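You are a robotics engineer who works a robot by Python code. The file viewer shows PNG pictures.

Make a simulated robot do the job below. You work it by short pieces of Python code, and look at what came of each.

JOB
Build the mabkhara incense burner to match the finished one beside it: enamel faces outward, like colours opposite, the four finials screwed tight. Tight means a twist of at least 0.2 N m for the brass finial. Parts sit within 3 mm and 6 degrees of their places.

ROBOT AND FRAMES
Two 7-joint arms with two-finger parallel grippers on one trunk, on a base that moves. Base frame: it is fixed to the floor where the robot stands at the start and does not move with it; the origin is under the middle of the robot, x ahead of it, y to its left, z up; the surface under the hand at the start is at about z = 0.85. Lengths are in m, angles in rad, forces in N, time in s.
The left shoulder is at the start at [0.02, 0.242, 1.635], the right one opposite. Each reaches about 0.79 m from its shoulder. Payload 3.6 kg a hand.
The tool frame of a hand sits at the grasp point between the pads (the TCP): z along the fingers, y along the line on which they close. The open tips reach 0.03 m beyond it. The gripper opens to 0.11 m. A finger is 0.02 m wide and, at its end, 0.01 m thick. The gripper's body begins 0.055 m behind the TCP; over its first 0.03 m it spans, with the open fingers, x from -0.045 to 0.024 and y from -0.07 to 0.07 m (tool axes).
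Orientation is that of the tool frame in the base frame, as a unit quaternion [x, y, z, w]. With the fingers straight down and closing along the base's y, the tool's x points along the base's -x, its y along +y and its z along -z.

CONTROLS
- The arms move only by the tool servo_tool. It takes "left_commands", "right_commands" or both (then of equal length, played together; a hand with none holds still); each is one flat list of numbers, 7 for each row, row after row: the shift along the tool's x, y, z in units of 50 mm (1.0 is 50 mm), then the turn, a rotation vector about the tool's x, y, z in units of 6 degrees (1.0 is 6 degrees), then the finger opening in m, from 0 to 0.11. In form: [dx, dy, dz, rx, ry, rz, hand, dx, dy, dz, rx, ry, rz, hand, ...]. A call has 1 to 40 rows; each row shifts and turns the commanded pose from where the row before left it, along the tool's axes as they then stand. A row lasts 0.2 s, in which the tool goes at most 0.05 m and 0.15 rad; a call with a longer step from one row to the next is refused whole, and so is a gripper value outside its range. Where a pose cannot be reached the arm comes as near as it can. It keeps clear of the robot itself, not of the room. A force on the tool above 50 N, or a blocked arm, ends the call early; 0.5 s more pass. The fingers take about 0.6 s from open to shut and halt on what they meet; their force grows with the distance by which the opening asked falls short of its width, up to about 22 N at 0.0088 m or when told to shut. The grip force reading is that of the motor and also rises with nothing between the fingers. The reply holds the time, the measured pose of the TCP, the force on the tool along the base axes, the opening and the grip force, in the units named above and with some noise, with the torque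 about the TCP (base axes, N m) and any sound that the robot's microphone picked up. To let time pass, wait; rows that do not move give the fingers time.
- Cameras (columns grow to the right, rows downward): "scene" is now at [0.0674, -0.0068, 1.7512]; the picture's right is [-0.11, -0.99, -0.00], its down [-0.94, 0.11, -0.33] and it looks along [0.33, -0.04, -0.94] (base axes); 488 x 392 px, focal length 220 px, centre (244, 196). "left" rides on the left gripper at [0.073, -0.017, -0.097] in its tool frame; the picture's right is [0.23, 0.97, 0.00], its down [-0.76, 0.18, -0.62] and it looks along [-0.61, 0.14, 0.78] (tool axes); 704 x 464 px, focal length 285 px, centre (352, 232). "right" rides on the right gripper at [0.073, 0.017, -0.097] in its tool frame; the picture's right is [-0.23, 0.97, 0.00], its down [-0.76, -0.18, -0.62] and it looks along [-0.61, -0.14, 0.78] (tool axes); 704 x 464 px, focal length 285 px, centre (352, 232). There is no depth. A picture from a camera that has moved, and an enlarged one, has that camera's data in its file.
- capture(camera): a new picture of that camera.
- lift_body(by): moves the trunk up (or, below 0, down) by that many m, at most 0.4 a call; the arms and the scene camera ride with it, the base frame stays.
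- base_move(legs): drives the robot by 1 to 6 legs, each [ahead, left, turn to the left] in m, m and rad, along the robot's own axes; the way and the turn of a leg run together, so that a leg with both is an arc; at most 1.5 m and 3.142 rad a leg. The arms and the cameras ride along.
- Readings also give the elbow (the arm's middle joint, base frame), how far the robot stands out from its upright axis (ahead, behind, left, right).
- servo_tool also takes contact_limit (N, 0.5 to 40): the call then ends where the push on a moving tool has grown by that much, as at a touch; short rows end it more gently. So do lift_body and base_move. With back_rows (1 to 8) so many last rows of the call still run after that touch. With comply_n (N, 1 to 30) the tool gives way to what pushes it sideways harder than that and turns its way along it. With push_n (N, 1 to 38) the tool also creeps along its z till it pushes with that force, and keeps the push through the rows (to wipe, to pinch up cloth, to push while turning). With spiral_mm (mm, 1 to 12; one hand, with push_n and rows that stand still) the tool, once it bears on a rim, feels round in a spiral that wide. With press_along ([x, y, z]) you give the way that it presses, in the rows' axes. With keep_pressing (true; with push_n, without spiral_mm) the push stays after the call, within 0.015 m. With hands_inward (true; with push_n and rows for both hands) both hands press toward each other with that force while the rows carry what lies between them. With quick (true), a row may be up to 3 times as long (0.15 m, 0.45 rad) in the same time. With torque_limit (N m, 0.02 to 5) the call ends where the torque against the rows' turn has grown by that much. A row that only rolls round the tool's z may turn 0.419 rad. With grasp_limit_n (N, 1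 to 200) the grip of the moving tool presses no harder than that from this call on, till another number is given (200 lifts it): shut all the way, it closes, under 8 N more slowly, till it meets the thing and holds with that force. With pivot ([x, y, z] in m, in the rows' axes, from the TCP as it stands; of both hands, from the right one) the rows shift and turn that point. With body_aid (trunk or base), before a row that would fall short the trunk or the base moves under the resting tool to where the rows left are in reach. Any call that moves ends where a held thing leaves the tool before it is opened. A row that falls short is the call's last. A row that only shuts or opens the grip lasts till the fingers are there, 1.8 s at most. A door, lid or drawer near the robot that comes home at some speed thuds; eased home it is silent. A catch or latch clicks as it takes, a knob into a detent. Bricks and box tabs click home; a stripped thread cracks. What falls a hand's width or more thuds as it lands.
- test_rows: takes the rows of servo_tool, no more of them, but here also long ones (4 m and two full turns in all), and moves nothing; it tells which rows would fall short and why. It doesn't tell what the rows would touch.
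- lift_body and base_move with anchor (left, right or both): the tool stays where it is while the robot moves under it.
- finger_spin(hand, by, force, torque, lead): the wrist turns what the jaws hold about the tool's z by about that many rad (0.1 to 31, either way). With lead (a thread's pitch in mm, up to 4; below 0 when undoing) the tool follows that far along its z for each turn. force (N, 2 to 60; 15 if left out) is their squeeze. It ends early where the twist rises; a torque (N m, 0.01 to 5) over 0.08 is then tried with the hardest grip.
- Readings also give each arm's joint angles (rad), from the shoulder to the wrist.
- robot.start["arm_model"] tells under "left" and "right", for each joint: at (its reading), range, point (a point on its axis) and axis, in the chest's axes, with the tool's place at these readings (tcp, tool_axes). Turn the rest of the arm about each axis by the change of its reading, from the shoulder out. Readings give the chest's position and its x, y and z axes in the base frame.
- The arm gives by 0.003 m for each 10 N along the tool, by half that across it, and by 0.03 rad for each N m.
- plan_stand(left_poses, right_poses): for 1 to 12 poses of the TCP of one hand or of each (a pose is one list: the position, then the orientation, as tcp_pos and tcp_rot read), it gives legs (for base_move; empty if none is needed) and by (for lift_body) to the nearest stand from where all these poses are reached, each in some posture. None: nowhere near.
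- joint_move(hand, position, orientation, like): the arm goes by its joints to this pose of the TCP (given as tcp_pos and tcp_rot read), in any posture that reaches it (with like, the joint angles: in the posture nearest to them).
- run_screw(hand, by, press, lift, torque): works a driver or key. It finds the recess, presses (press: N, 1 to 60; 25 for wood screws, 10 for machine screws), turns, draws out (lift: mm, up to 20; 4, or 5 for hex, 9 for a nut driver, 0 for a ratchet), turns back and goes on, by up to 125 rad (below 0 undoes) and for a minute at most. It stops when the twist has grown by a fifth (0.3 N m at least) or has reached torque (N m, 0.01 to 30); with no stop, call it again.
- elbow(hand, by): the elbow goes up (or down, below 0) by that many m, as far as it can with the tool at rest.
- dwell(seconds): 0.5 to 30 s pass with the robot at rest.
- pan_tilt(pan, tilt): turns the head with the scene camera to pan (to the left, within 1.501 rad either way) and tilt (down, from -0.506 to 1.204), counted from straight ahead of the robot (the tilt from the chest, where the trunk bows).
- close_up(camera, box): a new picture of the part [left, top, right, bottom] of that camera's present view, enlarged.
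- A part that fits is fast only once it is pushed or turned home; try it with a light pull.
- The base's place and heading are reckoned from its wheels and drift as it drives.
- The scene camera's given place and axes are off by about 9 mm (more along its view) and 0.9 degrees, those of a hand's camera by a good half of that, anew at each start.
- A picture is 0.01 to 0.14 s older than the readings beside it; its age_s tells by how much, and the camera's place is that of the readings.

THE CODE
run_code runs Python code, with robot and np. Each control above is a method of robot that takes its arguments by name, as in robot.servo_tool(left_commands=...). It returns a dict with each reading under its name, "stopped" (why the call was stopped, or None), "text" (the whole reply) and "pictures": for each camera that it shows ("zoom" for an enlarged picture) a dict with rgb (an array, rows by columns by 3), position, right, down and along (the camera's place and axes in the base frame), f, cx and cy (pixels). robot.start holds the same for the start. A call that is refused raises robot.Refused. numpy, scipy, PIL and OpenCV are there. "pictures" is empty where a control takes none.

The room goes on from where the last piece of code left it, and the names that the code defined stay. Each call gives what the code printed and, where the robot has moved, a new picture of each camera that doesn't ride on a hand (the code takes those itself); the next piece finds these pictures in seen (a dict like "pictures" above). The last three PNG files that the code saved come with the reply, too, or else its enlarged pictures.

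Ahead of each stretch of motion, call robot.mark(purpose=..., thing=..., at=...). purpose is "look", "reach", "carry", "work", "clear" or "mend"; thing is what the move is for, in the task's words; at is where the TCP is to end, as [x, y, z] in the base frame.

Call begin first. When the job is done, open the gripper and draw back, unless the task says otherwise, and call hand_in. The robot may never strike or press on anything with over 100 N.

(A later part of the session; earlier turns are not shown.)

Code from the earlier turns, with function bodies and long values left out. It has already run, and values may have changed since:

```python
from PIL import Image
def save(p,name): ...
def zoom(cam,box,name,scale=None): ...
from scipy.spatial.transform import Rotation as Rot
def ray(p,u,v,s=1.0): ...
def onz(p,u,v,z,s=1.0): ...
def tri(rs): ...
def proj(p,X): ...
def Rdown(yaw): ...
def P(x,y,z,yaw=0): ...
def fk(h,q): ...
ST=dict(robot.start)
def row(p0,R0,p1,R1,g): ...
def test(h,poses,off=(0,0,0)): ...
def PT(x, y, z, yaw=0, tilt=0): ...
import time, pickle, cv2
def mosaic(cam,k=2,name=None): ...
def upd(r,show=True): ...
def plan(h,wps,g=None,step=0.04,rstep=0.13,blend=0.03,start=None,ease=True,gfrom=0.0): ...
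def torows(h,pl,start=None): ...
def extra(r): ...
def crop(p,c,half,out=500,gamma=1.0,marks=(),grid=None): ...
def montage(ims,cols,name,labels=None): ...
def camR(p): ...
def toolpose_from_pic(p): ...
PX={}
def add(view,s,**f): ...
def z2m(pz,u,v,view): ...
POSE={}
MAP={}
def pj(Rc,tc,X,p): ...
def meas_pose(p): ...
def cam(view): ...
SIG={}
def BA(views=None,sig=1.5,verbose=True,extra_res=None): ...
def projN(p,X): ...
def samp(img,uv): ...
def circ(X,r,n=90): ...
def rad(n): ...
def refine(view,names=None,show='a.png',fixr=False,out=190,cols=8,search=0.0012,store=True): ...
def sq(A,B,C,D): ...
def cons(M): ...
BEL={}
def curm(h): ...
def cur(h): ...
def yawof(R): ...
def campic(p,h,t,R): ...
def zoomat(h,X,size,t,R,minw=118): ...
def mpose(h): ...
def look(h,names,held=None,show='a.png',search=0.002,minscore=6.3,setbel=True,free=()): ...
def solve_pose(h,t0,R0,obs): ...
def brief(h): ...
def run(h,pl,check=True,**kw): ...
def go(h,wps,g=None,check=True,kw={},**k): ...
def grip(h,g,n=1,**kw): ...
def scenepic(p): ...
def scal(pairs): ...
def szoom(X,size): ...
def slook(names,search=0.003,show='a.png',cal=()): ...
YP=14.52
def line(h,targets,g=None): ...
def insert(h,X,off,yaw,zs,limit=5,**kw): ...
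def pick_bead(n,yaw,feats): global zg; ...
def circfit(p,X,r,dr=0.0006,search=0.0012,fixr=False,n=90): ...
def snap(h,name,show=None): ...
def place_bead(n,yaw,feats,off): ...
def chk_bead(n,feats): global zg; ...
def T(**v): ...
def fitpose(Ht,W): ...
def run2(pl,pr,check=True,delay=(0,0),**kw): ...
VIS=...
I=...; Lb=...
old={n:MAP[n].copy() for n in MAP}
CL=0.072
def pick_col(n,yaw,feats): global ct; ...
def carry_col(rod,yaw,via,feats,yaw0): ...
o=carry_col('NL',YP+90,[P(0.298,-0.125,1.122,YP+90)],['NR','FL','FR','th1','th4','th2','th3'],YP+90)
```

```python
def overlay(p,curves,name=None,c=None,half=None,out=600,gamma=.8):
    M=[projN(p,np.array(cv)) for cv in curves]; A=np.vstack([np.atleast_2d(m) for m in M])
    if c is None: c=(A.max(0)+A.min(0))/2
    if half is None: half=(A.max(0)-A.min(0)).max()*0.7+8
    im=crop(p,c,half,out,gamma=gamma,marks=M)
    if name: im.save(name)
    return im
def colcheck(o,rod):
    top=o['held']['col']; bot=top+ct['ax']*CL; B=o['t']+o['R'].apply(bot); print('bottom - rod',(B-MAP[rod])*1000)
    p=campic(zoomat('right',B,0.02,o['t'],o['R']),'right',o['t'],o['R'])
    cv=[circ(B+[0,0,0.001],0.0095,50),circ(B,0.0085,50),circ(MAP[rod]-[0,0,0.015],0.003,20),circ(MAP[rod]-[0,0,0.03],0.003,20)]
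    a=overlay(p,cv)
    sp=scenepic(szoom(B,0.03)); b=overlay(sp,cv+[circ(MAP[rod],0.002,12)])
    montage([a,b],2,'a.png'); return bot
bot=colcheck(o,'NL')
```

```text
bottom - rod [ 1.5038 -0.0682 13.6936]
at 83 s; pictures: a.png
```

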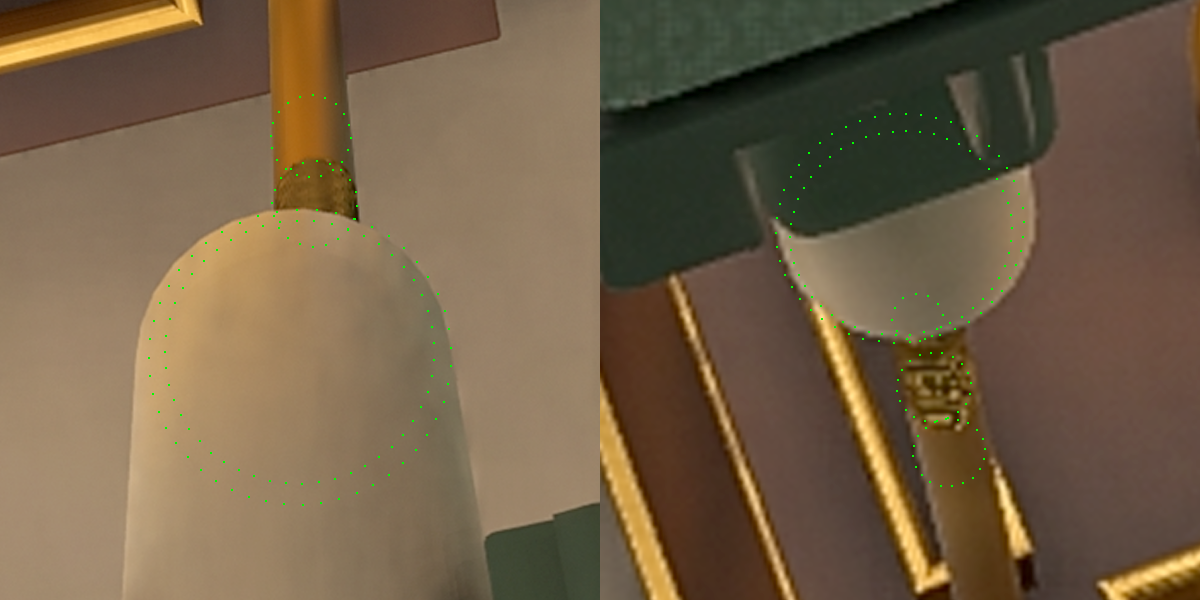

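```python
DT=0.9228
def place_col(rod,yaw,bot,feats):
    X=MAP[rod]; R=Rdown(np.radians(yaw)); T=X-R.apply(bot)
    run('right',line('right',[(T+[0,0,0.003],R)]*2))
    o=look('right',feats,show='b.png',search=0.003,minscore=5.5)
    e=o['t']+o['R'].apply(bot)-X; print('column bottom - rod tip mm',e*1000)
    zf=DT+bot[2]
    zs_=[T[2]+0.001,T[2]-0.002,T[2]-0.006,T[2]-0.02,T[2]-0.05,zf+0.006,zf+0.004,zf+0.002,zf,zf-0.002]
    r=run('right',line('right',[([T[0],T[1],z],R) for z in zs_]),contact_limit=7)
    print('above seat mm',(ST['right_tcp_pos'][2]-zf)*1000); return ST['right_tcp_pos'][2]-zf
bot=bot+[0,-0.0003,0]
dzz=place_col('NL',YP+90,bot,['FL','FR','th1','th4','th3'])
Image.fromarray(robot.capture(camera='right')['pictures']['right']['rgb']).save('a.png')
```

```text
right t 83.8 p [0.2021 0.0208 1.1017] yaw 104.38 tilt [1.2 1.6] F [0.4, 0.1, -0.8] T [0.05, -0.01, -0.04] w 0.0182 gf 21.8 
   q [1.075, 0.145, -1.388, 2.028, 2.021, -2.381, 0.836] elb [0.2292, -0.2567, 1.2194] chest [-0.0628, -0.0007, 1.3729] stopped None
  >> right joints allow a turn about the tool's z of: [2.443, -4.014]
   meas-target mm [-1.1 -1.6 -1.2] rows 2
loc [0.202  0.0215 1.1029] yaw 104.54 tilt [1.8649 4.785 ] | vs meas mm [-0.0224  0.493   0.6062] mrad [ 1.8538 -0.9739  1.2022]
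    vs belief mm [-1.2225 -0.8479 -0.0082] mrad [ 4.7847 -1.8657  0.326 ]
    res px {'FL': [0.1, -0.0], 'FR': [-0.0, -0.0], 'th1': [0.0, 0.2], 'th4': [-0.0, -0.0], 'th3': [-0.1, 0.1]}
column bottom - rod tip mm [-1.0708 -0.459   2.9905]
right t 88.9 p [0.2018 0.0223 1.0036] yaw 104.38 tilt [-1.2 -1.6] F [1.2, 1.4, 1.9] T [0.01, 0.05, 0.0] w 0.0181 gf 22.2 
   q [0.761, 0.152, -1.358, 1.878, 1.618, -2.309, 0.548] elb [0.1695, -0.2614, 1.1438] chest [-0.0649, 0.0005, 1.3718] stopped None
  >> right joints allow a turn about the tool's z of: [2.443, -3.491]
   meas-target mm [-1.4 -0.1  1.6] rows 10
above seat mm -0.4447215381533365
at 89 s; pictures: scene, b.png, a.png
```

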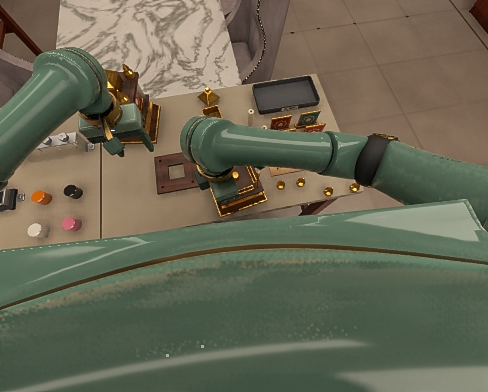

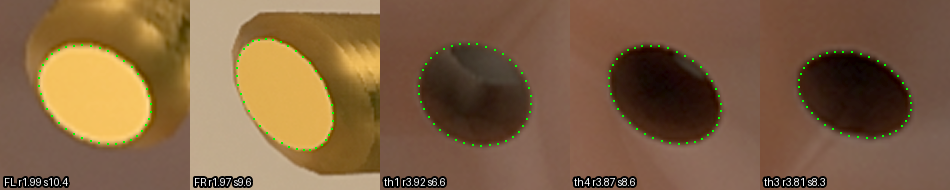

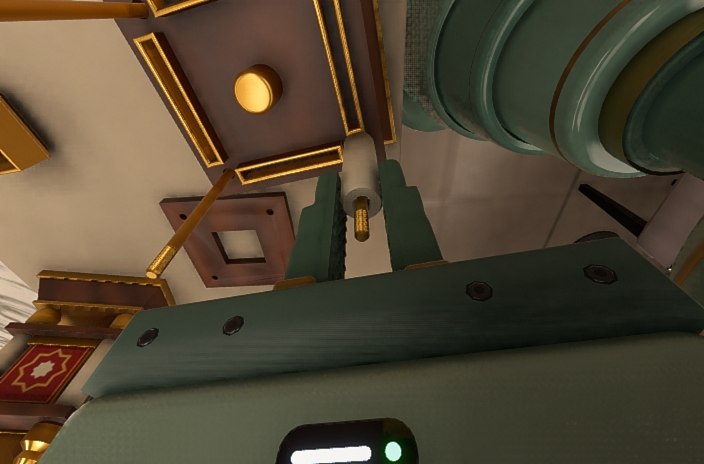

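```python
def next_col(n,yaw0,yaw,via,name):
    p0,_=cur('right'); c=MAP[n]
    robot.mark(purpose='clear',thing='column',at=[p0[0],p0[1],1.065])
    grip('right',0.04)
    robot.mark(purpose='reach',thing=name,at=[c[0],c[1],c[2]+0.01])
    go('right',[P(p0[0],p0[1],1.07,yaw0)]+via+[P(c[0],c[1],1.02,yaw),P(c[0],c[1],0.975,yaw)],step=0.04,blend=0.02)
next_col('col2',YP+90,95,[P(0.3,-0.135,1.066,98)],'second column')
o=look('right',['col3','col4'],free=['col2'],show='a.png',search=0.004,minscore=4.5)
assert np.linalg.norm(o['free']['col2']-MAP['col2'])<0.002
snap('right','R5')
o=pick_col('col2',95,['col3','col4'])
o=carry_col('NR',YP+90,[P(0.31,-0.155,1.124,100)],['NL','FL','FR','th1','th4','col3','col4'],95)
bot=colcheck(o,'NR')
```

```text
right t 89.5 p [0.203  0.0209 1.0025] yaw 104.38 tilt [-0.9 -4.4] F [-0.7, 0.8, -0.5] T [0.03, 0.0, -0.03] w 0.0402 gf 0.0 
   q [0.757, 0.154, -1.358, 1.876, 1.613, -2.306, 0.543] elb [0.1671, -0.2604, 1.1418] chest [-0.0647, 0.0003, 1.3717] stopped None
  >> left_mean force: [-0.11, 0.01, -0.54]
  >> right_mean force: [0.33, 0.56, 1.6]
  >> right joints allow a turn about the tool's z of: [2.443, -3.491]
   meas-target mm [-0.2 -1.5  0.5] rows 1
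right t 92.2 p [ 0.3456 -0.1939  0.9755] yaw 94.94 tilt [-2.7 -2.9] F [-0.1, 0.4, -0.5] T [0.02, -0.02, -0.01] w 0.0402 gf 0.1 
   q [0.625, 0.541, -0.86, 1.686, 1.497, -2.094, -0.154] elb [0.1302, -0.3835, 1.1506] chest [-0.0647, 0.0002, 1.3716] stopped None
  >> right joints allow a turn about the tool's z of: [3.142, -2.793]
   meas-target mm [-1.4 -1.   0.5] rows 11
loc [ 0.3457 -0.1952  0.9751] yaw 94.93 tilt [-2.1964 -3.6995] | vs meas mm [0. 0. 0.] mrad [0. 0. 0.]
    vs belief mm [-1.2556 -2.2353  0.1264] mrad [-3.7008  2.1942 -1.1508]
    res px {}
Traceback (most recent call last):
  File "code48", line 10, in <module>
    assert np.linalg.norm(o['free']['col2']-MAP['col2'])<0.002
                          ~~~~~~~~~^^^^^^^^
KeyError: 'col2'
at 92 s; pictures: scene, a.png
```

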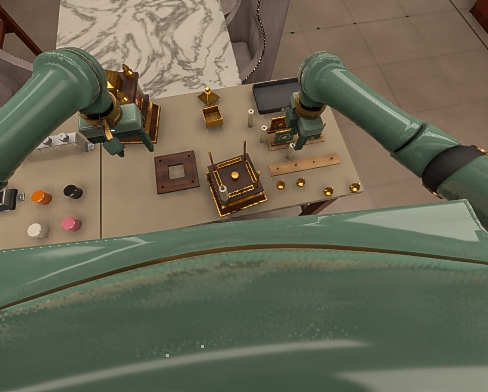

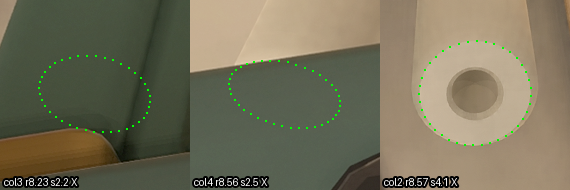

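```python
def pick_col(n,yaw,feats):
    global ct
    c=MAP[n]
    go('right',[P(c[0],c[1],c[2]+0.010,yaw)],step=0.025)
    o=look('right',feats+[n],show='c.png',search=0.004,minscore=3.8)
    assert n in o['obs'],'column not seen'
    d=o['R'].inv().apply(c-o['t']); print('col in tool',d*1000); assert abs(d[0])<0.0035 and abs(d[1])<0.004
    grip('right',0.0); assert 0.016<ST['right_gripper_width']<0.022
    ax=o['R'].inv().apply([0,0,-1]); ct=dict(top=np.array([d[0],0,d[2]]),ax=np.array([ax[0],0,1])); print(ct)
    return o
o=look('right',['col2'],show=None,search=0.004,minscore=3.8)
snap('right','R5')
o=pick_col('col2',95,[])
o=carry_col('NR',YP+90,[P(0.31,-0.155,1.124,100)],['NL','FL','FR','th1','th4','col3','col4'],95)
bot=colcheck(o,'NR')
```

```text
loc [ 0.3458 -0.1946  0.9753] yaw 94.93 tilt [-2.1711 -3.5185] | vs meas mm [0.0694 0.5294 0.1901] mrad [ 0.1811 -0.0252  0.0127]
    vs belief mm [0.0694 0.5294 0.1901] mrad [ 0.1811 -0.0252  0.0127]
    res px {'col2': [0.0, 0.0]}
right t 93.2 p [ 0.3468 -0.1929  0.9315] yaw 95.03 tilt [-4.1 -4.4] F [0.3, -0.6, 0.0] T [-0.04, -0.03, 0.02] w 0.0402 gf 0.1 
   q [0.579, 0.496, -0.867, 1.564, 1.351, -1.946, -0.293] elb [0.1215, -0.3715, 1.1399] chest [-0.0647, 0.0003, 1.3716] stopped None
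  >> right joints allow a turn about the tool's z of: [3.665, -2.618]
   meas-target mm [-0.2  0.   0.1] rows 3
loc [ 0.3483 -0.1933  0.932 ] yaw 94.99 tilt [-2.427  -4.1214] | vs meas mm [0.3596 0.07   0.0434] mrad [ 0.0048 -0.0235 -0.0059]
    vs belief mm [ 1.3818 -0.3829  0.6698] mrad [-4.1217  2.4265 -0.2427]
    res px {'col2': [-0.0, 0.0]}
col in tool [-0.5431  1.3137 10.6715]
right t 93.8 p [ 0.3471 -0.1929  0.9311] yaw 95.03 tilt [-4.1 -4.4] F [-0.1, 0.0, -0.2] T [0.03, 0.0, 0.01] w 0.0187 gf 22.1 
   q [0.579, 0.496, -0.867, 1.562, 1.349, -1.944, -0.295] elb [0.1199, -0.3681, 1.1396] chest [-0.0647, 0.0002, 1.3716] stopped None
  >> left_mean force: [0.02, 0.25, -0.33]
  >> right_mean force: [-0.27, 0.01, 0.18]
  >> right joints allow a turn about the tool's z of: [3.665, -2.618]
   meas-target mm [-1.2  0.4 -0.9] rows 1
{'top': array([-0.0005,  0.    ,  0.0107]), 'ax': array([-0.0039,  0.    ,  1.    ])}
right t 96.2 p [ 0.2244 -0.069   1.1146] yaw 104.29 tilt [0.5 7.2] F [0.1, -1.0, 0.1] T [0.01, -0.01, -0.02] w 0.0187 gf 22.3 
   q [1.059, 0.44, -1.278, 2.199, 2.091, -2.391, 0.709] elb [0.2123, -0.35, 1.2307] chest [-0.0629, 0.0006, 1.3719] stopped None
  >> right joints allow a turn about the tool's z of: [2.443, -4.014]
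   meas-target mm [-2.4 -1.1  0.3] rows 10
loc [ 0.225  -0.0692  1.1145] yaw 104.35 tilt [0.2031 6.1571] | vs meas mm [ 0.8221 -0.0111 -0.1714] mrad [-1.9054 -0.1401  0.1971]
    vs belief mm [-1.7702 -1.3007  0.1385] mrad [ 6.1575 -0.1938 -3.043 ]
    res px {'NL': [-0.0, 0.2], 'FL': [0.0, -0.2], 'FR': [-0.1, -0.0], 'th4': [0.2, -0.4], 'col3': [0.1, 0.1], 'col4': [-0.2, 0.0]}
    held col [-1.0139 -0.1604 10.6715] r 8.57
bottom - rod [-1.7826 -0.0237 13.148 ]
at 96 s; pictures: scene, c.png, b.png, a.png
```

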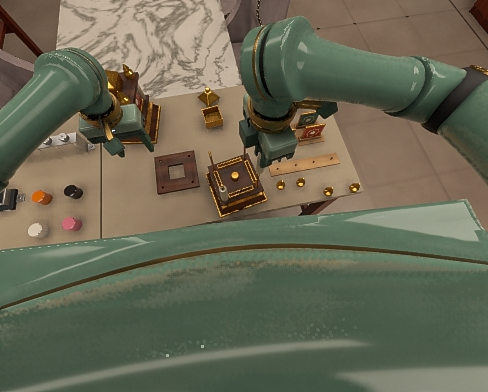

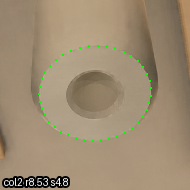

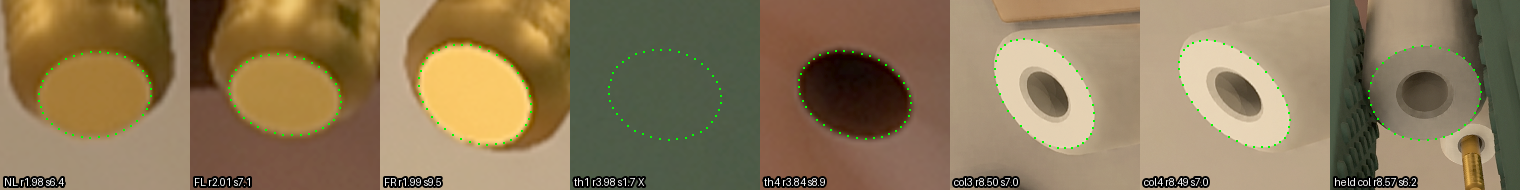

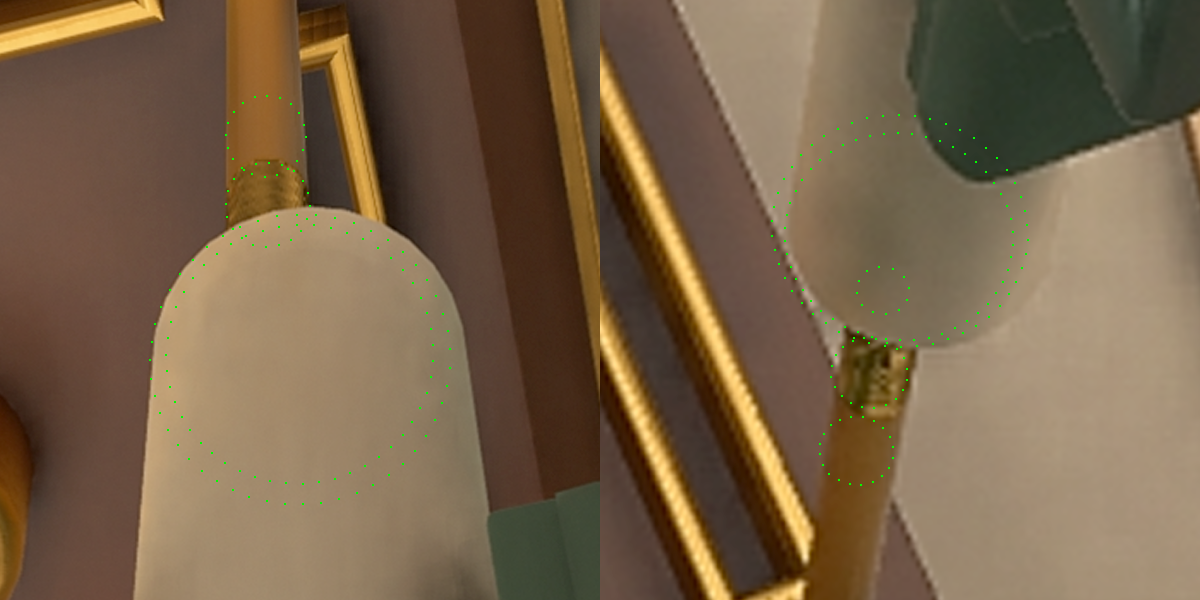

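```python
def arcfit(p,X,r,span=80,search=0.002):
    d=p['position']-X; a0=np.arctan2(d[1],d[0]); a=a0+np.radians(np.linspace(-span,span,70)); U=np.stack([np.cos(a),np.sin(a),0*a],1)
    px=np.linalg.norm(d)/p['f']; img=cv2.GaussianBlur(np.sqrt(p['rgb'].astype(np.float32)+4)*16,(0,0),1.0)
    gs=np.arange(-search,search+1e-9,0.00007); G=np.array([[x,y,0] for x in gs for y in gs]); dd=max(px*1.2,0.00012)
    g=np.linalg.norm(samp(img,projN(p,(X+G)[:,None]+(r+dd)*U))-samp(img,projN(p,(X+G)[:,None]+(r-dd)*U)),axis=-1)
    s=np.sqrt(g+2).mean(1); i=s.argmax(); return X+G[i],s[i],X+G[i]+r*U
def colcheck(o,rod):
    top=o['held']['col']; bot=top+ct['ax']*CL; B=o['t']+o['R'].apply(bot)
    p=campic(zoomat('right',B,0.02,o['t'],o['R']),'right',o['t'],o['R'])
    Y,s,arc=arcfit(p,B+[0,0,0.0015],0.0099); B2=Y-[0,0,0.0015]; print('outline shift mm',(B2-B)*1000,'s',s); B=B2
    print('bottom - rod',(B-MAP[rod])*1000)
    cv=[arc,circ(MAP[rod]-[0,0,0.015],0.003,20),circ(MAP[rod]-[0,0,0.03],0.003,20)]
    a=overlay(p,cv+[circ(B,0.01,4)])
    sp=scenepic(szoom(B,0.03)); b=overlay(sp,cv[1:]+[circ(B+[0,0,0.0015],0.0099,50)])
    montage([a,b],2,'a.png'); return o['R'].inv().apply(B-o['t'])
bot=colcheck(o,'NR'); print(bot)
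dzz=place_col('NR',YP+90,bot,['NL','FL','FR','th4','col3','col4'])
c3,c4=MAP['col3'],MAP['col4']
print(test('right',[P(.227,-.067,1.07,104),P(c3[0],c3[1],1.02,95),P(c3[0],c3[1],.93,95),P(c3[0],c3[1],1.12,95),P(.293,.045,1.12,104),P(.293,.045,1.0,104),P(.293,.045,1.07,104),P(c4[0],c4[1],1.02,95),P(c4[0],c4[1],.93,95)])['text'])
```

```text
outline shift mm [-0.53 -0.25  0.  ] s 9.436559
bottom - rod [-2.3126 -0.2737 13.148 ]
[-0.0012  0.0004  0.0827]
right t 97.0 p [ 0.2284 -0.0677  1.1031] yaw 104.79 tilt [ 6.3 -4.9] F [-0.8, 0.5, 0.3] T [0.01, 0.0, -0.01] w 0.0187 gf 21.2 
   q [1.031, 0.433, -1.285, 2.18, 2.047, -2.395, 0.682] elb [0.2092, -0.3455, 1.2205] chest [-0.0631, 0.001, 1.3719] stopped None
  >> right joints allow a turn about the tool's z of: [2.443, -3.84]
   meas-target mm [ 1.   0.7 -1.2] rows 2
loc [ 0.2273 -0.0675  1.1036] yaw 104.86 tilt [ 7.6395 -2.361 ] | vs meas mm [-0.2692  0.3256  0.6016] mrad [ 0.5378 -0.8905  1.1151]
    vs belief mm [-0.0306  0.9177 -0.7654] mrad [-2.3836 -7.6326  5.9003]
    res px {'NL': [0.1, 0.2], 'FL': [0.0, -0.1], 'FR': [-0.0, -0.2], 'th4': [0.0, -0.1], 'col3': [0.1, 0.2], 'col4': [-0.3, 0.0]}
column bottom - rod tip mm [0.5948 0.7184 2.2294]
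right t 102.0 p [ 0.2259 -0.0679  1.0049] yaw 104.38 tilt [-0.9 -4.4] F [0.7, 0.0, 0.2] T [0.0, -0.09, -0.03] w 0.0187 gf 22.2 
   q [0.677, 0.403, -1.197, 2.032, 1.632, -2.327, 0.387] elb [0.1443, -0.3396, 1.1406] chest [-0.0633, 0.0006, 1.3727] stopped None
  >> right joints allow a turn about the tool's z of: [2.618, -3.316]
   meas-target mm [-1.5  0.5  1.4] rows 10
above seat mm -0.5698449311031251
every row is in reach
at 102 s; pictures: scene, a.png, b.png
```

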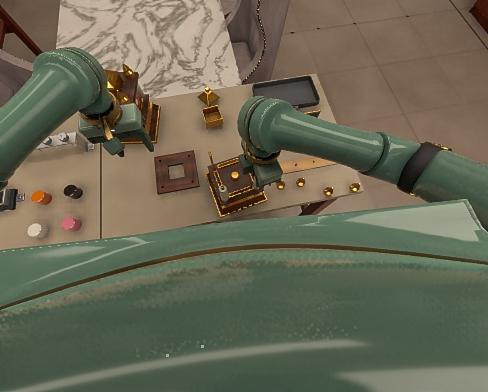

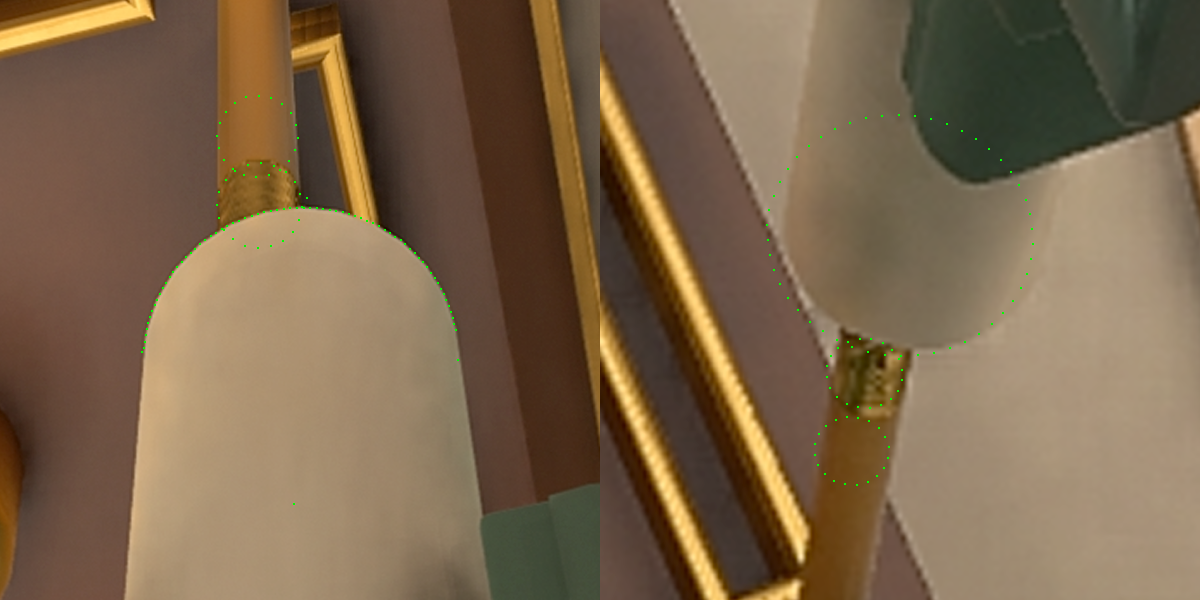

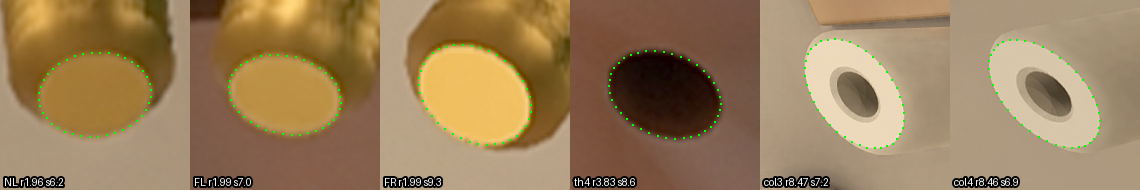

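```python
next_col('col3',YP+90,95,[P(0.36,-0.105,1.068,98)],'third column')
o=look('right',['col3','col4'],show=None,search=0.004,minscore=3.8)
assert 'col3' in o['obs']
snap('right','R6')
o=pick_col('col3',95,['col4'])
o=carry_col('FL',YP+90,[P(0.39,-0.08,1.124,98)],['NL','NR','FR','th1','th4','th3','th2','col4'],95)
bot=colcheck(o,'FL'); print(bot)
```

```text
right t 102.6 p [ 0.2265 -0.0657  1.0038] yaw 104.22 tilt [-6.8 -2.3] F [-1.4, 0.2, 0.5] T [0.02, 0.01, -0.01] w 0.0394 gf 0.0 
   q [0.679, 0.401, -1.196, 2.025, 1.637, -2.323, 0.382] elb [0.1443, -0.3396, 1.1406] chest [-0.0634, 0.0007, 1.3726] stopped None
  >> left_mean force: [0.0, 0.01, -0.08]
  >> right_mean force: [0.11, -0.35, 0.07]
  >> right joints allow a turn about the tool's z of: [2.618, -3.316]
   meas-target mm [-0.9  2.7  0.3] rows 1
right t 105.0 p [ 0.4151 -0.1184  0.9774] yaw 94.78 tilt [-9.8 -1.8] F [0.7, 0.4, -0.4] T [0.04, 0.0, -0.03] w 0.0394 gf 0.1 
   q [0.808, 0.237, -0.897, 1.264, 1.403, -2.04, -0.253] elb [0.1828, -0.2917, 1.1644] chest [-0.0628, 0.0004, 1.3725] stopped None
  >> right joints allow a turn about the tool's z of: [3.665, -2.618]
   meas-target mm [-1.7 -1.6  2.4] rows 10
loc [ 0.4143 -0.1177  0.9769] yaw 94.70 tilt [-9.7352 -0.8722] | vs meas mm [0.233  0.4002 0.4982] mrad [ 0.2603 -0.3226 -0.5727]
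    res px {'col3': [0.1, 0.0], 'col4': [-0.1, 0.1]}
right t 106.0 p [ 0.4186 -0.1172  0.9306] yaw 95.19 tilt [ 4.3 -1.2] F [0.4, 0.4, 0.4] T [0.0, -0.02, 0.04] w 0.0394 gf 0.1 
   q [0.782, 0.195, -0.922, 1.115, 1.258, -1.841, -0.414] elb [0.1848, -0.281, 1.1576] chest [-0.0627, 0.0005, 1.3725] stopped None
  >> right joints allow a turn about the tool's z of: [3.665, -2.618]
   meas-target mm [ 1.8 -0.4 -0.8] rows 3
loc [ 0.4194 -0.1166  0.9303] yaw 95.19 tilt [ 4.9833 -1.604 ] | vs meas mm [1.4227 0.588  0.4184] mrad [ 0.0504 -0.1064 -0.3528]
    vs belief mm [ 2.5282  0.1693 -1.0978] mrad [-1.6123 -4.9807  3.3441]
    res px {'col4': [-0.0, 0.0], 'col3': [-0.1, 0.1]}
col in tool [-0.0784  2.5761  8.8897]
right t 106.5 p [ 0.4186 -0.1175  0.9296] yaw 95.19 tilt [ 3.  -2.7] F [-0.8, -0.1, 0.2] T [-0.01, 0.0, -0.03] w 0.0184 gf 22.0 
   q [0.782, 0.194, -0.922, 1.112, 1.257, -1.838, -0.417] elb [0.1848, -0.281, 1.1576] chest [-0.0627, 0.0005, 1.3725] stopped None
  >> left_mean force: [0.04, -0.25, -0.27]
  >> right_mean force: [0.19, 0.05, -0.13]
  >> right joints allow a turn about the tool's z of: [3.665, -2.618]
   meas-target mm [-0.8 -0.9 -0.7] rows 1
{'top': array([-0.0001,  0.    ,  0.0089]), 'ax': array([-0.002,  0.   ,  1.   ])}
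right t 109.3 p [0.2912 0.0477 1.1132] yaw 104.38 tilt [ 1.6 -1.2] F [-0.4, -0.5, 0.2] T [-0.01, 0.01, 0.02] w 0.0184 gf 21.6 
   q [1.121, 0.051, -1.267, 1.669, 1.981, -2.367, 0.536] elb [0.2351, -0.23, 1.234] chest [-0.063, -0.0001, 1.3715] stopped None
  >> right joints allow a turn about the tool's z of: [3.491, -3.665]
   meas-target mm [-1.5  3.   0.6] rows 11
loc [0.2916 0.0471 1.1131] yaw 104.42 tilt [2.7248 0.9801] | vs meas mm [0.6911 0.6656 0.3428] mrad [ 1.2821 -1.3481  0.1011]
    res px {'th4': [-0.1, 0.1]}
    held col [-1.1884 -0.1704  8.8897] r 8.58
outline shift mm [-0.39 -0.18  0.  ] s 9.843161
bottom - rod [-1.3767  3.4824 13.5138]
[-0.0013  0.0003  0.0809]
at 109 s; pictures: scene, c.png, b.png, a.png
```

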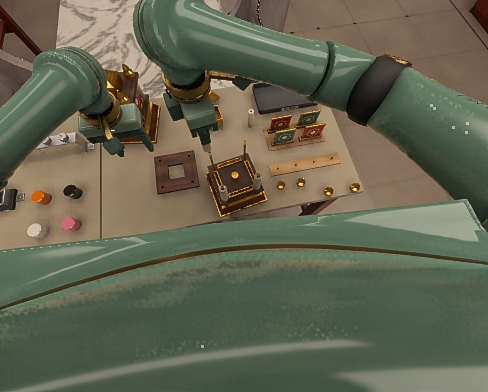

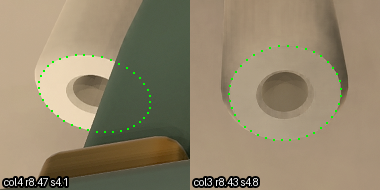

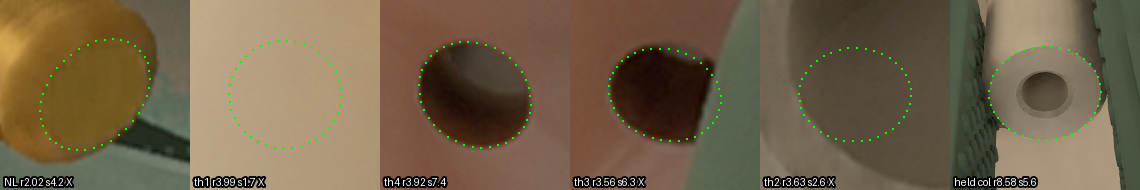

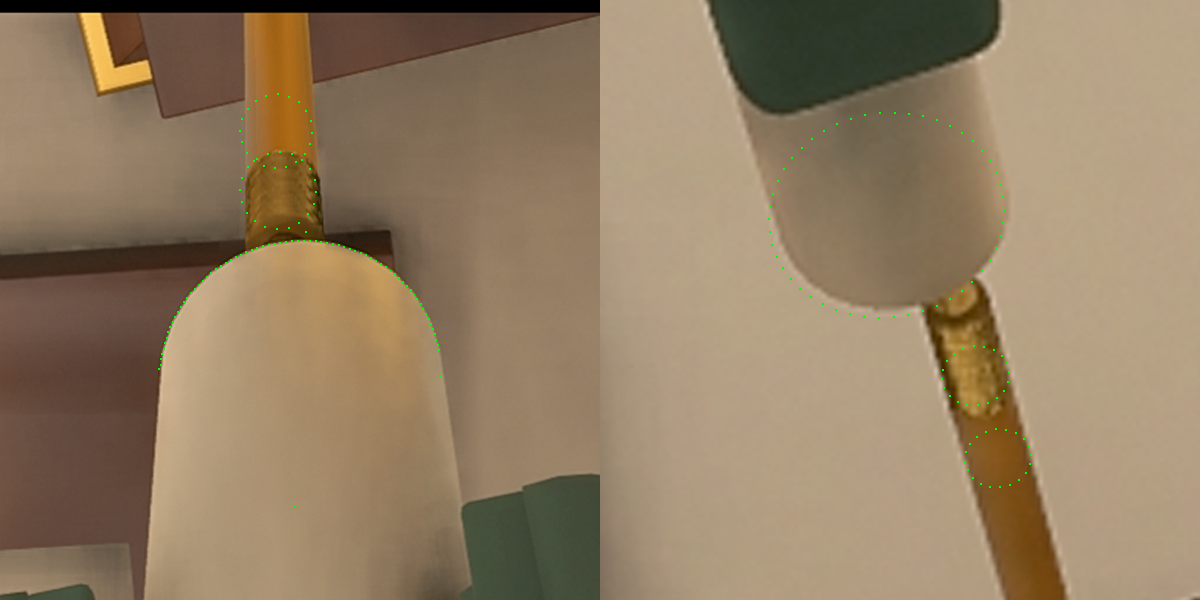

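```python
def place_col(rod,yaw,bot,feats,ms=4.0):
    X=MAP[rod]; R=Rdown(np.radians(yaw)); T=X-R.apply(bot)
    run('right',line('right',[(T+[0,0,0.0035],R)]*2))
    o=look('right',feats,show='b.png',search=0.003,minscore=ms)
    e=o['t']+o['R'].apply(bot)-X; print('column bottom - rod tip mm',e*1000)
    zf=DT+bot[2]
    zs_=[T[2]+0.0015,T[2]-0.001,T[2]-0.005,T[2]-0.02,T[2]-0.05,zf+0.006,zf+0.004,zf+0.002,zf,zf-0.002]
    r=run('right',line('right',[([T[0],T[1],z],R) for z in zs_]),contact_limit=7)
    print('above seat mm',(ST['right_tcp_pos'][2]-zf)*1000); return ST['right_tcp_pos'][2]-zf
o=look('right',['NL','th4'],show=None,search=0.003,minscore=4)
dzz=place_col('FL',YP+90,bot,['NL','th4'])
Image.fromarray(robot.capture(camera='right')['pictures']['right']['rgb']).save('a.png')
```

```text
loc [0.292  0.0472 1.1125] yaw 104.50 tilt [2.3487 0.9248] | vs meas mm [ 1.0792  0.8259 -0.2079] mrad [ 1.2243 -0.9725  1.4684]
    vs belief mm [ 0.3882  0.1603 -0.5507] mrad [-0.0587  0.3748  1.3675]
    res px {'NL': [-0.1, -0.0], 'th4': [0.0, 0.1]}
right t 110.0 p [0.2928 0.043  1.1034] yaw 104.38 tilt [ 1.6 -1.2] F [0.9, -0.2, -0.6] T [0.02, 0.0, 0.0] w 0.0184 gf 21.6 
   q [1.093, 0.066, -1.265, 1.677, 1.948, -2.358, 0.515] elb [0.2342, -0.2374, 1.2268] chest [-0.063, 0.0002, 1.3715] stopped None
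  >> right joints allow a turn about the tool's z of: [3.491, -3.665]
   meas-target mm [-0.4 -0.7  0.3] rows 2
loc [0.2925 0.0422 1.1033] yaw 104.51 tilt [1.8609 1.1996] | vs meas mm [ 0.089  -0.0154  0.2939] mrad [ 0.7515 -0.6704  1.4655]
    vs belief mm [-0.7351 -1.4567  0.2214] mrad [ 1.1997 -1.8609 -0.0937]
    res px {'NL': [0.0, -0.0], 'th4': [-0.1, 0.1]}
column bottom - rod tip mm [-0.5844 -1.3596  3.722 ]
right t 115.5 p [0.292  0.0445 1.0038] yaw 104.54 tilt [-4.  -1.9] F [-0.5, 1.8, 2.1] T [0.03, 0.03, 0.01] w 0.0184 gf 22.2 
   q [0.834, 0.033, -1.229, 1.515, 1.541, -2.187, 0.213] elb [0.1877, -0.2243, 1.1574] chest [-0.0636, 0.0014, 1.3717] stopped stopped in row 10 (right hand): the force on the tool changed by as much as was asked; the commanded pose now lies on the row's line, as far along as the tool got
  >> right joints allow a turn about the tool's z of: [2.793, -3.142]
  >> stopped in row 10 (right hand): the force on the tool changed by as much as was asked; the commanded pose now lies on the row's line, as far along as the tool got
   meas-target mm [-1.2  0.8  2.1] rows 10
above seat mm 0.11150091183775857
at 116 s; pictures: scene, b.png, a.png
```

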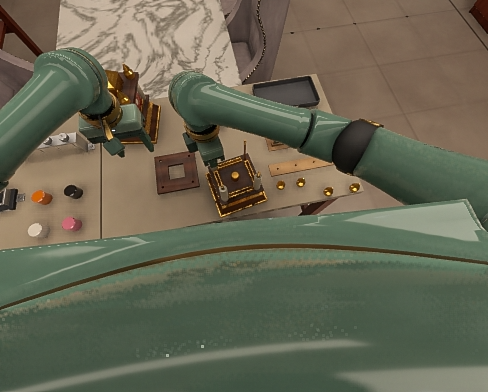

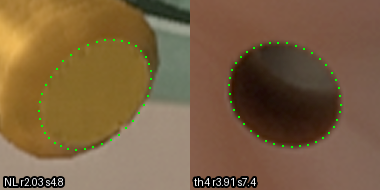

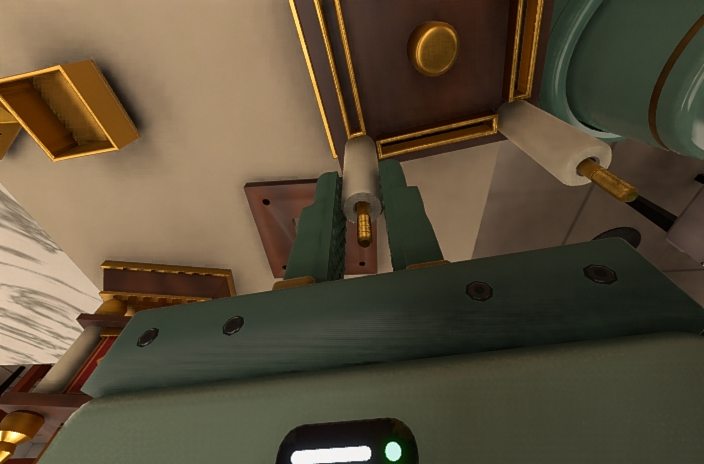

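```python
c4=MAP['col4']
for dx in (0,0.01,0.02,0.03):
    print(dx,test('right',[P(.293,.045,1.07,104),P(c4[0]+dx,c4[1],1.02,95),P(c4[0]+dx,c4[1],.931,95)])['text'][:150])
sh=np.array(ST['chest position'])+np.array(ST['chest axes']).T@np.array([0.0197,-0.2415,0])
print(np.linalg.norm(np.array([c4[0],c4[1],0.931+0.19])-sh), np.linalg.norm(np.array([.4168,-.1168,0.931+0.19])-sh))
print([np.linalg.norm(fk('right',[0,0.3,0,q4,0,0,0])[2][5]-np.array([0.0197,-0.2415,0])) for q4 in (0.035,0.2,0.4,0.6,1.11)])
```

```text
0 every row is in reach
0.01 right hand would fall short: row 3 (row 3: the arm is stretched; short by 0.022 m and 0.0 rad; the last pose is in reach with the trunk moved by -0.15
0.02 right hand would fall short: row 3 (row 3: the arm is stretched; short by 0.045 m and 0.0 rad; the last pose is in reach with the trunk moved by -0.15
0.03 right hand would fall short: row 3 (row 3: the arm is stretched; short by 0.074 m and 0.0 rad; the last pose is in reach with the trunk moved by -0.15
0.602398096147469 0.5384965454744701
[np.float64(0.6006925298942491), np.float64(0.6025865900684748), np.float64(0.5993963189538611), np.float64(0.5902265266953984), np.float64(0.5405678274137837)]
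at 116 s; pictures: scene
```

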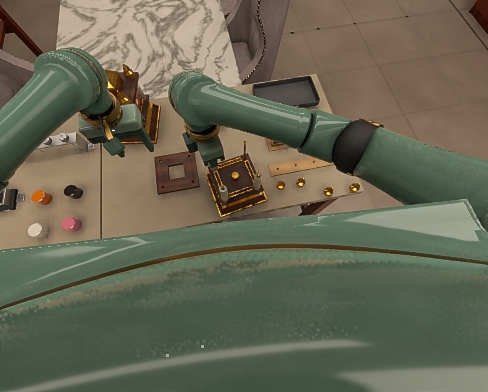

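```python
A=[P(.293,.045,1.07,104),P(c4[0],c4[1],1.02,95),P(c4[0],c4[1],.931,95),P(c4[0],c4[1],1.12,95),P(.316,-.044,1.12,104),P(.316,-.044,1.0,104),P(.316,-.044,1.07,104),P(.405,-.175,1.0,95),P(.405,-.175,.93,95),P(.405,-.175,1.1,95),P(.215,-.023,1.1,104),P(.215,-.023,1.0,104),P(.215,-.023,1.1,104),P(.46,-.27,1.0,95),P(.46,-.27,.93,95)]
B=[P(.25,-.15,1.07,90),P(.25,-.15,.882,90),P(.25,-.15,1.07,90),P(.2036,.0217,1.07,104),P(.2036,.0217,1.035,104),P(.2036,.0217,1.035,190),P(.2036,.0217,1.035,104),P(.2036,.0217,1.035,20),P(.2036,.0217,1.1,60),P(.215,-.374,1.07,90),P(.215,-.374,.882,90),P(.215,-.374,1.07,90),P(.227,-.067,1.07,104),P(.227,-.067,1.035,20)]
for off in [(0,0,0),(-.008,0,.05),(-.018,0,.1)]:
    print(off,test('right',A,np.array(off))['text'][:250]); print('   ',test('right',B,np.array(off))['text'][:250])
```

```text
(0, 0, 0) every row is in reach
    every row is in reach
(-0.008, 0, 0.05) every row is in reach
    every row is in reach
(-0.018, 0, 0.1) every row is in reach
    right hand would fall short: row 8, 9, 10 (row 8: the arm would meet the robot's body; short by 0.0 m and 0.489 rad; another posture of the arm reaches the last pose; with body_aid the robot looks for a place from which the rows are in reach)
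at 116 s; pictures: scene
```

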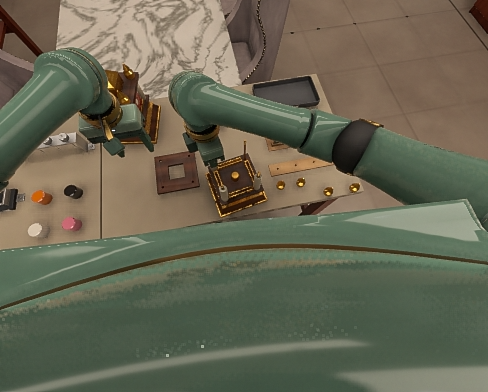

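```python
p0,_=cur('right')
robot.mark(purpose='clear',thing='third column',at=[p0[0],p0[1],1.065])
grip('right',0.04)
robot.mark(purpose='reach',thing='fourth column',at=[c4[0],c4[1],0.931])
go('right',[P(p0[0],p0[1],1.07,YP+90),P(0.39,-0.025,1.066,100),P(c4[0],c4[1],1.025,95)],step=0.04,blend=0.02)
r=upd(robot.lift_body(by=-0.05),False); BEL['left']=BEL['right']=None; brief('left'); brief('right'); extra(r)
o=look('right',['col4'],show='a.png',search=0.004,minscore=3.8)
assert 'col4' in o['obs']
snap('right','R7')
o=pick_col('col4',95,[])
o=carry_col('FR',YP+90,[P(0.43,-0.07,1.124,98)],['NL','NR','FL','th1','th4','th3'],95)
bot=colcheck(o,'FR'); print(bot)
```

```text
right t 116.3 p [0.2938 0.0445 1.0013] yaw 104.38 tilt [-4.  -1.9] F [-0.9, 0.6, 0.6] T [0.0, 0.01, -0.02] w 0.0396 gf 0.1 
   q [0.834, 0.035, -1.227, 1.513, 1.539, -2.185, 0.208] elb [0.1886, -0.2228, 1.1606] chest [-0.0634, 0.0011, 1.3717] stopped None
  >> left_mean force: [-0.24, 0.02, -0.15]
  >> right_mean force: [-0.71, 0.95, 0.57]
  >> right joints allow a turn about the tool's z of: [2.793, -3.142]
   meas-target mm [ 1.8  0.  -2.5] rows 1
right t 118.5 p [ 0.4827 -0.0873  1.0272] yaw 95.27 tilt [-4.3  1.2] F [0.5, 0.4, -0.2] T [0.0, 0.01, 0.0] w 0.0396 gf 0.1 
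   q [1.075, 0.061, -0.958, 0.857, 1.45, -1.957, -0.408] elb [0.2367, -0.2362, 1.2296] chest [-0.0633, 0.0009, 1.3716] stopped None
  >> right joints allow a turn about the tool's z of: [3.491, -2.618]
   meas-target mm [ 1.2 -3.3  2.2] rows 9
left t 119.7 p [0.3243 0.2256 0.9797] yaw 5.73 tilt [-3.9 -2.2] F [0.3, 0.4, 0.5] T [0.01, -0.01, -0.01] w 0.0617 gf 0.0 
   q [1.002, 0.85, -1.285, 1.918, 1.717, -1.845, 1.702] elb [0.1527, 0.4589, 1.196] chest [-0.057, 0.0002, 1.3247] stopped None
right t 119.7 p [ 0.483  -0.085   0.9766] yaw 94.94 tilt [-2.9  2.7] F [0.0, -0.2, 0.0] T [0.02, -0.04, 0.04] w 0.0396 gf 0.2 
   q [1.012, 0.026, -0.782, 0.92, 1.332, -2.066, -0.379] elb [0.2305, -0.2277, 1.1581] chest [-0.057, 0.0002, 1.3247] stopped None
loc [ 0.483  -0.0851  0.9759] yaw 94.93 tilt [-2.8202  2.1223] | vs meas mm [-0.1331  0.1898  0.0648] mrad [ 0.0652  0.0461 -0.0038]
    res px {'col4': [0.0, 0.0]}
right t 120.7 p [ 0.4806 -0.0839  0.9312] yaw 94.94 tilt [ 4.3 -1.2] F [0.8, -1.0, -1.2] T [0.03, 0.0, -0.02] w 0.0396 gf 0.1 
   q [0.983, 0.002, -0.82, 0.806, 1.223, -1.878, -0.503] elb [0.2265, -0.2187, 1.1494] chest [-0.0565, 0.0004, 1.3245] stopped None
  >> right joints allow a turn about the tool's z of: [3.665, -2.443]
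   meas-target mm [-0.9  0.1 -0.2] rows 3
loc [ 0.4817 -0.0834  0.9315] yaw 94.96 tilt [ 5.0686 -0.6973] | vs meas mm [0.5829 0.7604 0.3913] mrad [ 0.0457 -0.0356  0.0036]
    vs belief mm [0.2675 0.5975 0.0178] mrad [-0.6954 -5.0689 -0.7492]
    res px {'col4': [-0.0, 0.1]}
col in tool [ 0.5608  0.3681 10.0168]
right t 121.2 p [ 0.481  -0.0839  0.9307] yaw 94.94 tilt [ 1.5 -1.4] F [0.3, -0.1, 0.0] T [-0.03, -0.01, 0.0] w 0.0185 gf 21.5 
   q [0.984, 0.0, -0.82, 0.799, 1.222, -1.873, -0.506] elb [0.226, -0.2207, 1.1521] chest [-0.0557, 0.0009, 1.3229] stopped None
  >> left_mean force: [0.08, -0.3, 0.1]
  >> right_mean force: [0.12, 0.05, -0.12]
  >> right joints allow a turn about the tool's z of: [3.665, -2.443]
   meas-target mm [-0.7 -0.5 -0.8] rows 1
{'top': array([0.0006, 0.    , 0.01  ]), 'ax': array([-0.0011,  0.    ,  1.    ])}
right t 123.6 p [ 0.3128 -0.0449  1.1149] yaw 104.54 tilt [-0.4  2.8] F [0.2, -1.0, 0.2] T [0.0, 0.01, 0.0] w 0.0185 gf 21.8 
   q [1.279, 0.333, -1.237, 1.878, 2.21, -2.377, 0.522] elb [0.2533, -0.3158, 1.2277] chest [-0.0555, 0.0009, 1.3234] stopped None
  >> right joints allow a turn about the tool's z of: [3.665, -3.84]
   meas-target mm [-2.8 -1.1  1.2] rows 10
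loc [ 0.3138 -0.0446  1.1151] yaw 104.43 tilt [-1.1517  2.0391] | vs meas mm [0.8467 0.6077 0.2882] mrad [ 0.5772 -0.4603 -2.2152]
    res px {'FL': [-0.1, 0.1]}
    held col [-0.2555  0.0329 10.0168] r 8.46
outline shift mm [-0.25  0.31  0.  ] s 9.194201
bottom - rod [-2.3824  0.4682 14.4769]
[-0.0007  0.0002  0.082 ]
at 124 s; pictures: scene, c.png, b.png, a.png
```

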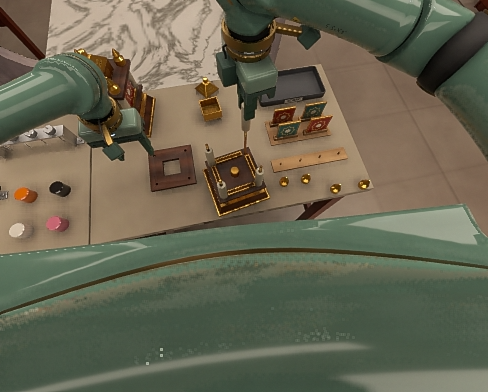

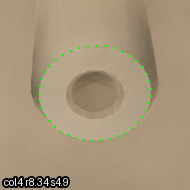

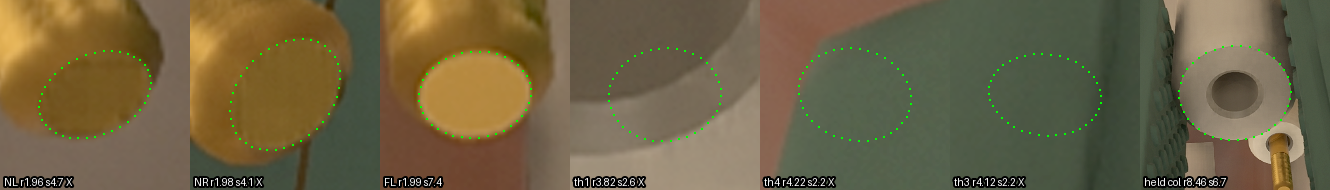

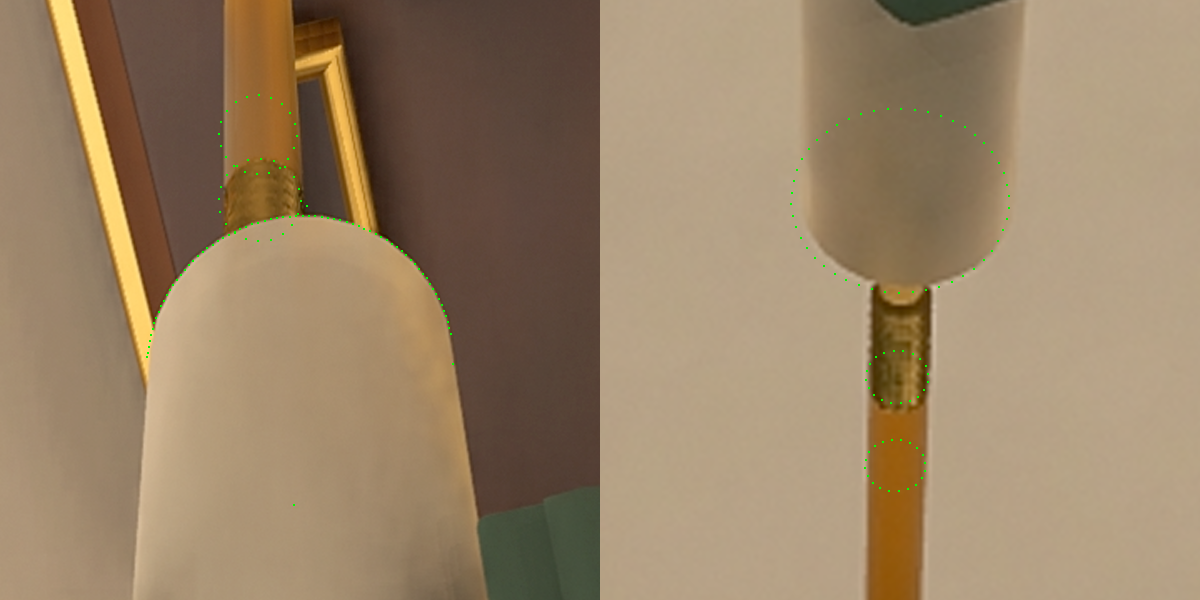

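```python
o=look('right',['NL','NR','FL'],show=None,search=0.003,minscore=3.9)
dzz=place_col('FR',YP+90,bot,['NL','NR','FL'],ms=3.9)
o=look('right',['NL','NR','FL','FR'],show='c.png',search=0.003,minscore=3.9)
snap('right','R8','a.png')
```

```text
loc [ 0.3141 -0.0451  1.1157] yaw 104.52 tilt [-1.1098  2.3926] | vs meas mm [1.0529 0.0939 0.8252] mrad [ 0.9328 -0.5046 -0.7321]
    vs belief mm [ 0.2062 -0.5138  0.537 ] mrad [ 0.3552 -0.0452  1.4832]
    res px {'NL': [-0.0, 0.1], 'NR': [0.0, -0.2], 'FL': [-0.1, 0.3]}
right t 124.4 p [ 0.3141 -0.047   1.1029] yaw 104.54 tilt [-0.4  2.8] F [-0.4, 0.0, -0.7] T [0.0, 0.02, -0.03] w 0.0185 gf 22.1 
   q [1.241, 0.333, -1.234, 1.871, 2.164, -2.368, 0.496] elb [0.2478, -0.3156, 1.2194] chest [-0.0562, 0.0001, 1.3248] stopped None
  >> right joints allow a turn about the tool's z of: [3.491, -3.665]
   meas-target mm [-2.  -2.1 -1.3] rows 2
loc [ 0.3156 -0.046   1.1029] yaw 104.40 tilt [-0.0033  2.9249] | vs meas mm [ 1.0824  0.7417 -0.4059] mrad [ 0.2171 -1.1318 -2.8904]
    res px {'NL': [-0.2, -0.0], 'FL': [0.1, 0.1]}
column bottom - rod tip mm [-0.5193 -0.8044  2.2758]
right t 129.4 p [ 0.3155 -0.0447  1.0061] yaw 104.54 tilt [-0.7  5.6] F [-0.5, 0.7, 6.2] T [0.03, 0.01, 0.02] w 0.0185 gf 22.0 
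   q [0.949, 0.302, -1.175, 1.784, 1.803, -2.302, 0.288] elb [0.2128, -0.3069, 1.1379] chest [-0.0565, 0.0005, 1.3238] stopped None
  >> right joints allow a turn about the tool's z of: [2.793, -3.491]
   meas-target mm [-0.6  0.2  3.3] rows 10
above seat mm 1.282307222664869
loc [ 0.3164 -0.0444  1.0056] yaw 104.51 tilt [-1.3732  4.0825] | vs meas mm [ 1.0835  1.1697 -0.8677] mrad [ 0.0477 -0.4701 -2.2039]
    res px {'NR': [-0.1, 0.0], 'FR': [0.0, -0.0]}
at 129 s; pictures: scene, b.png, c.png, a.png
```

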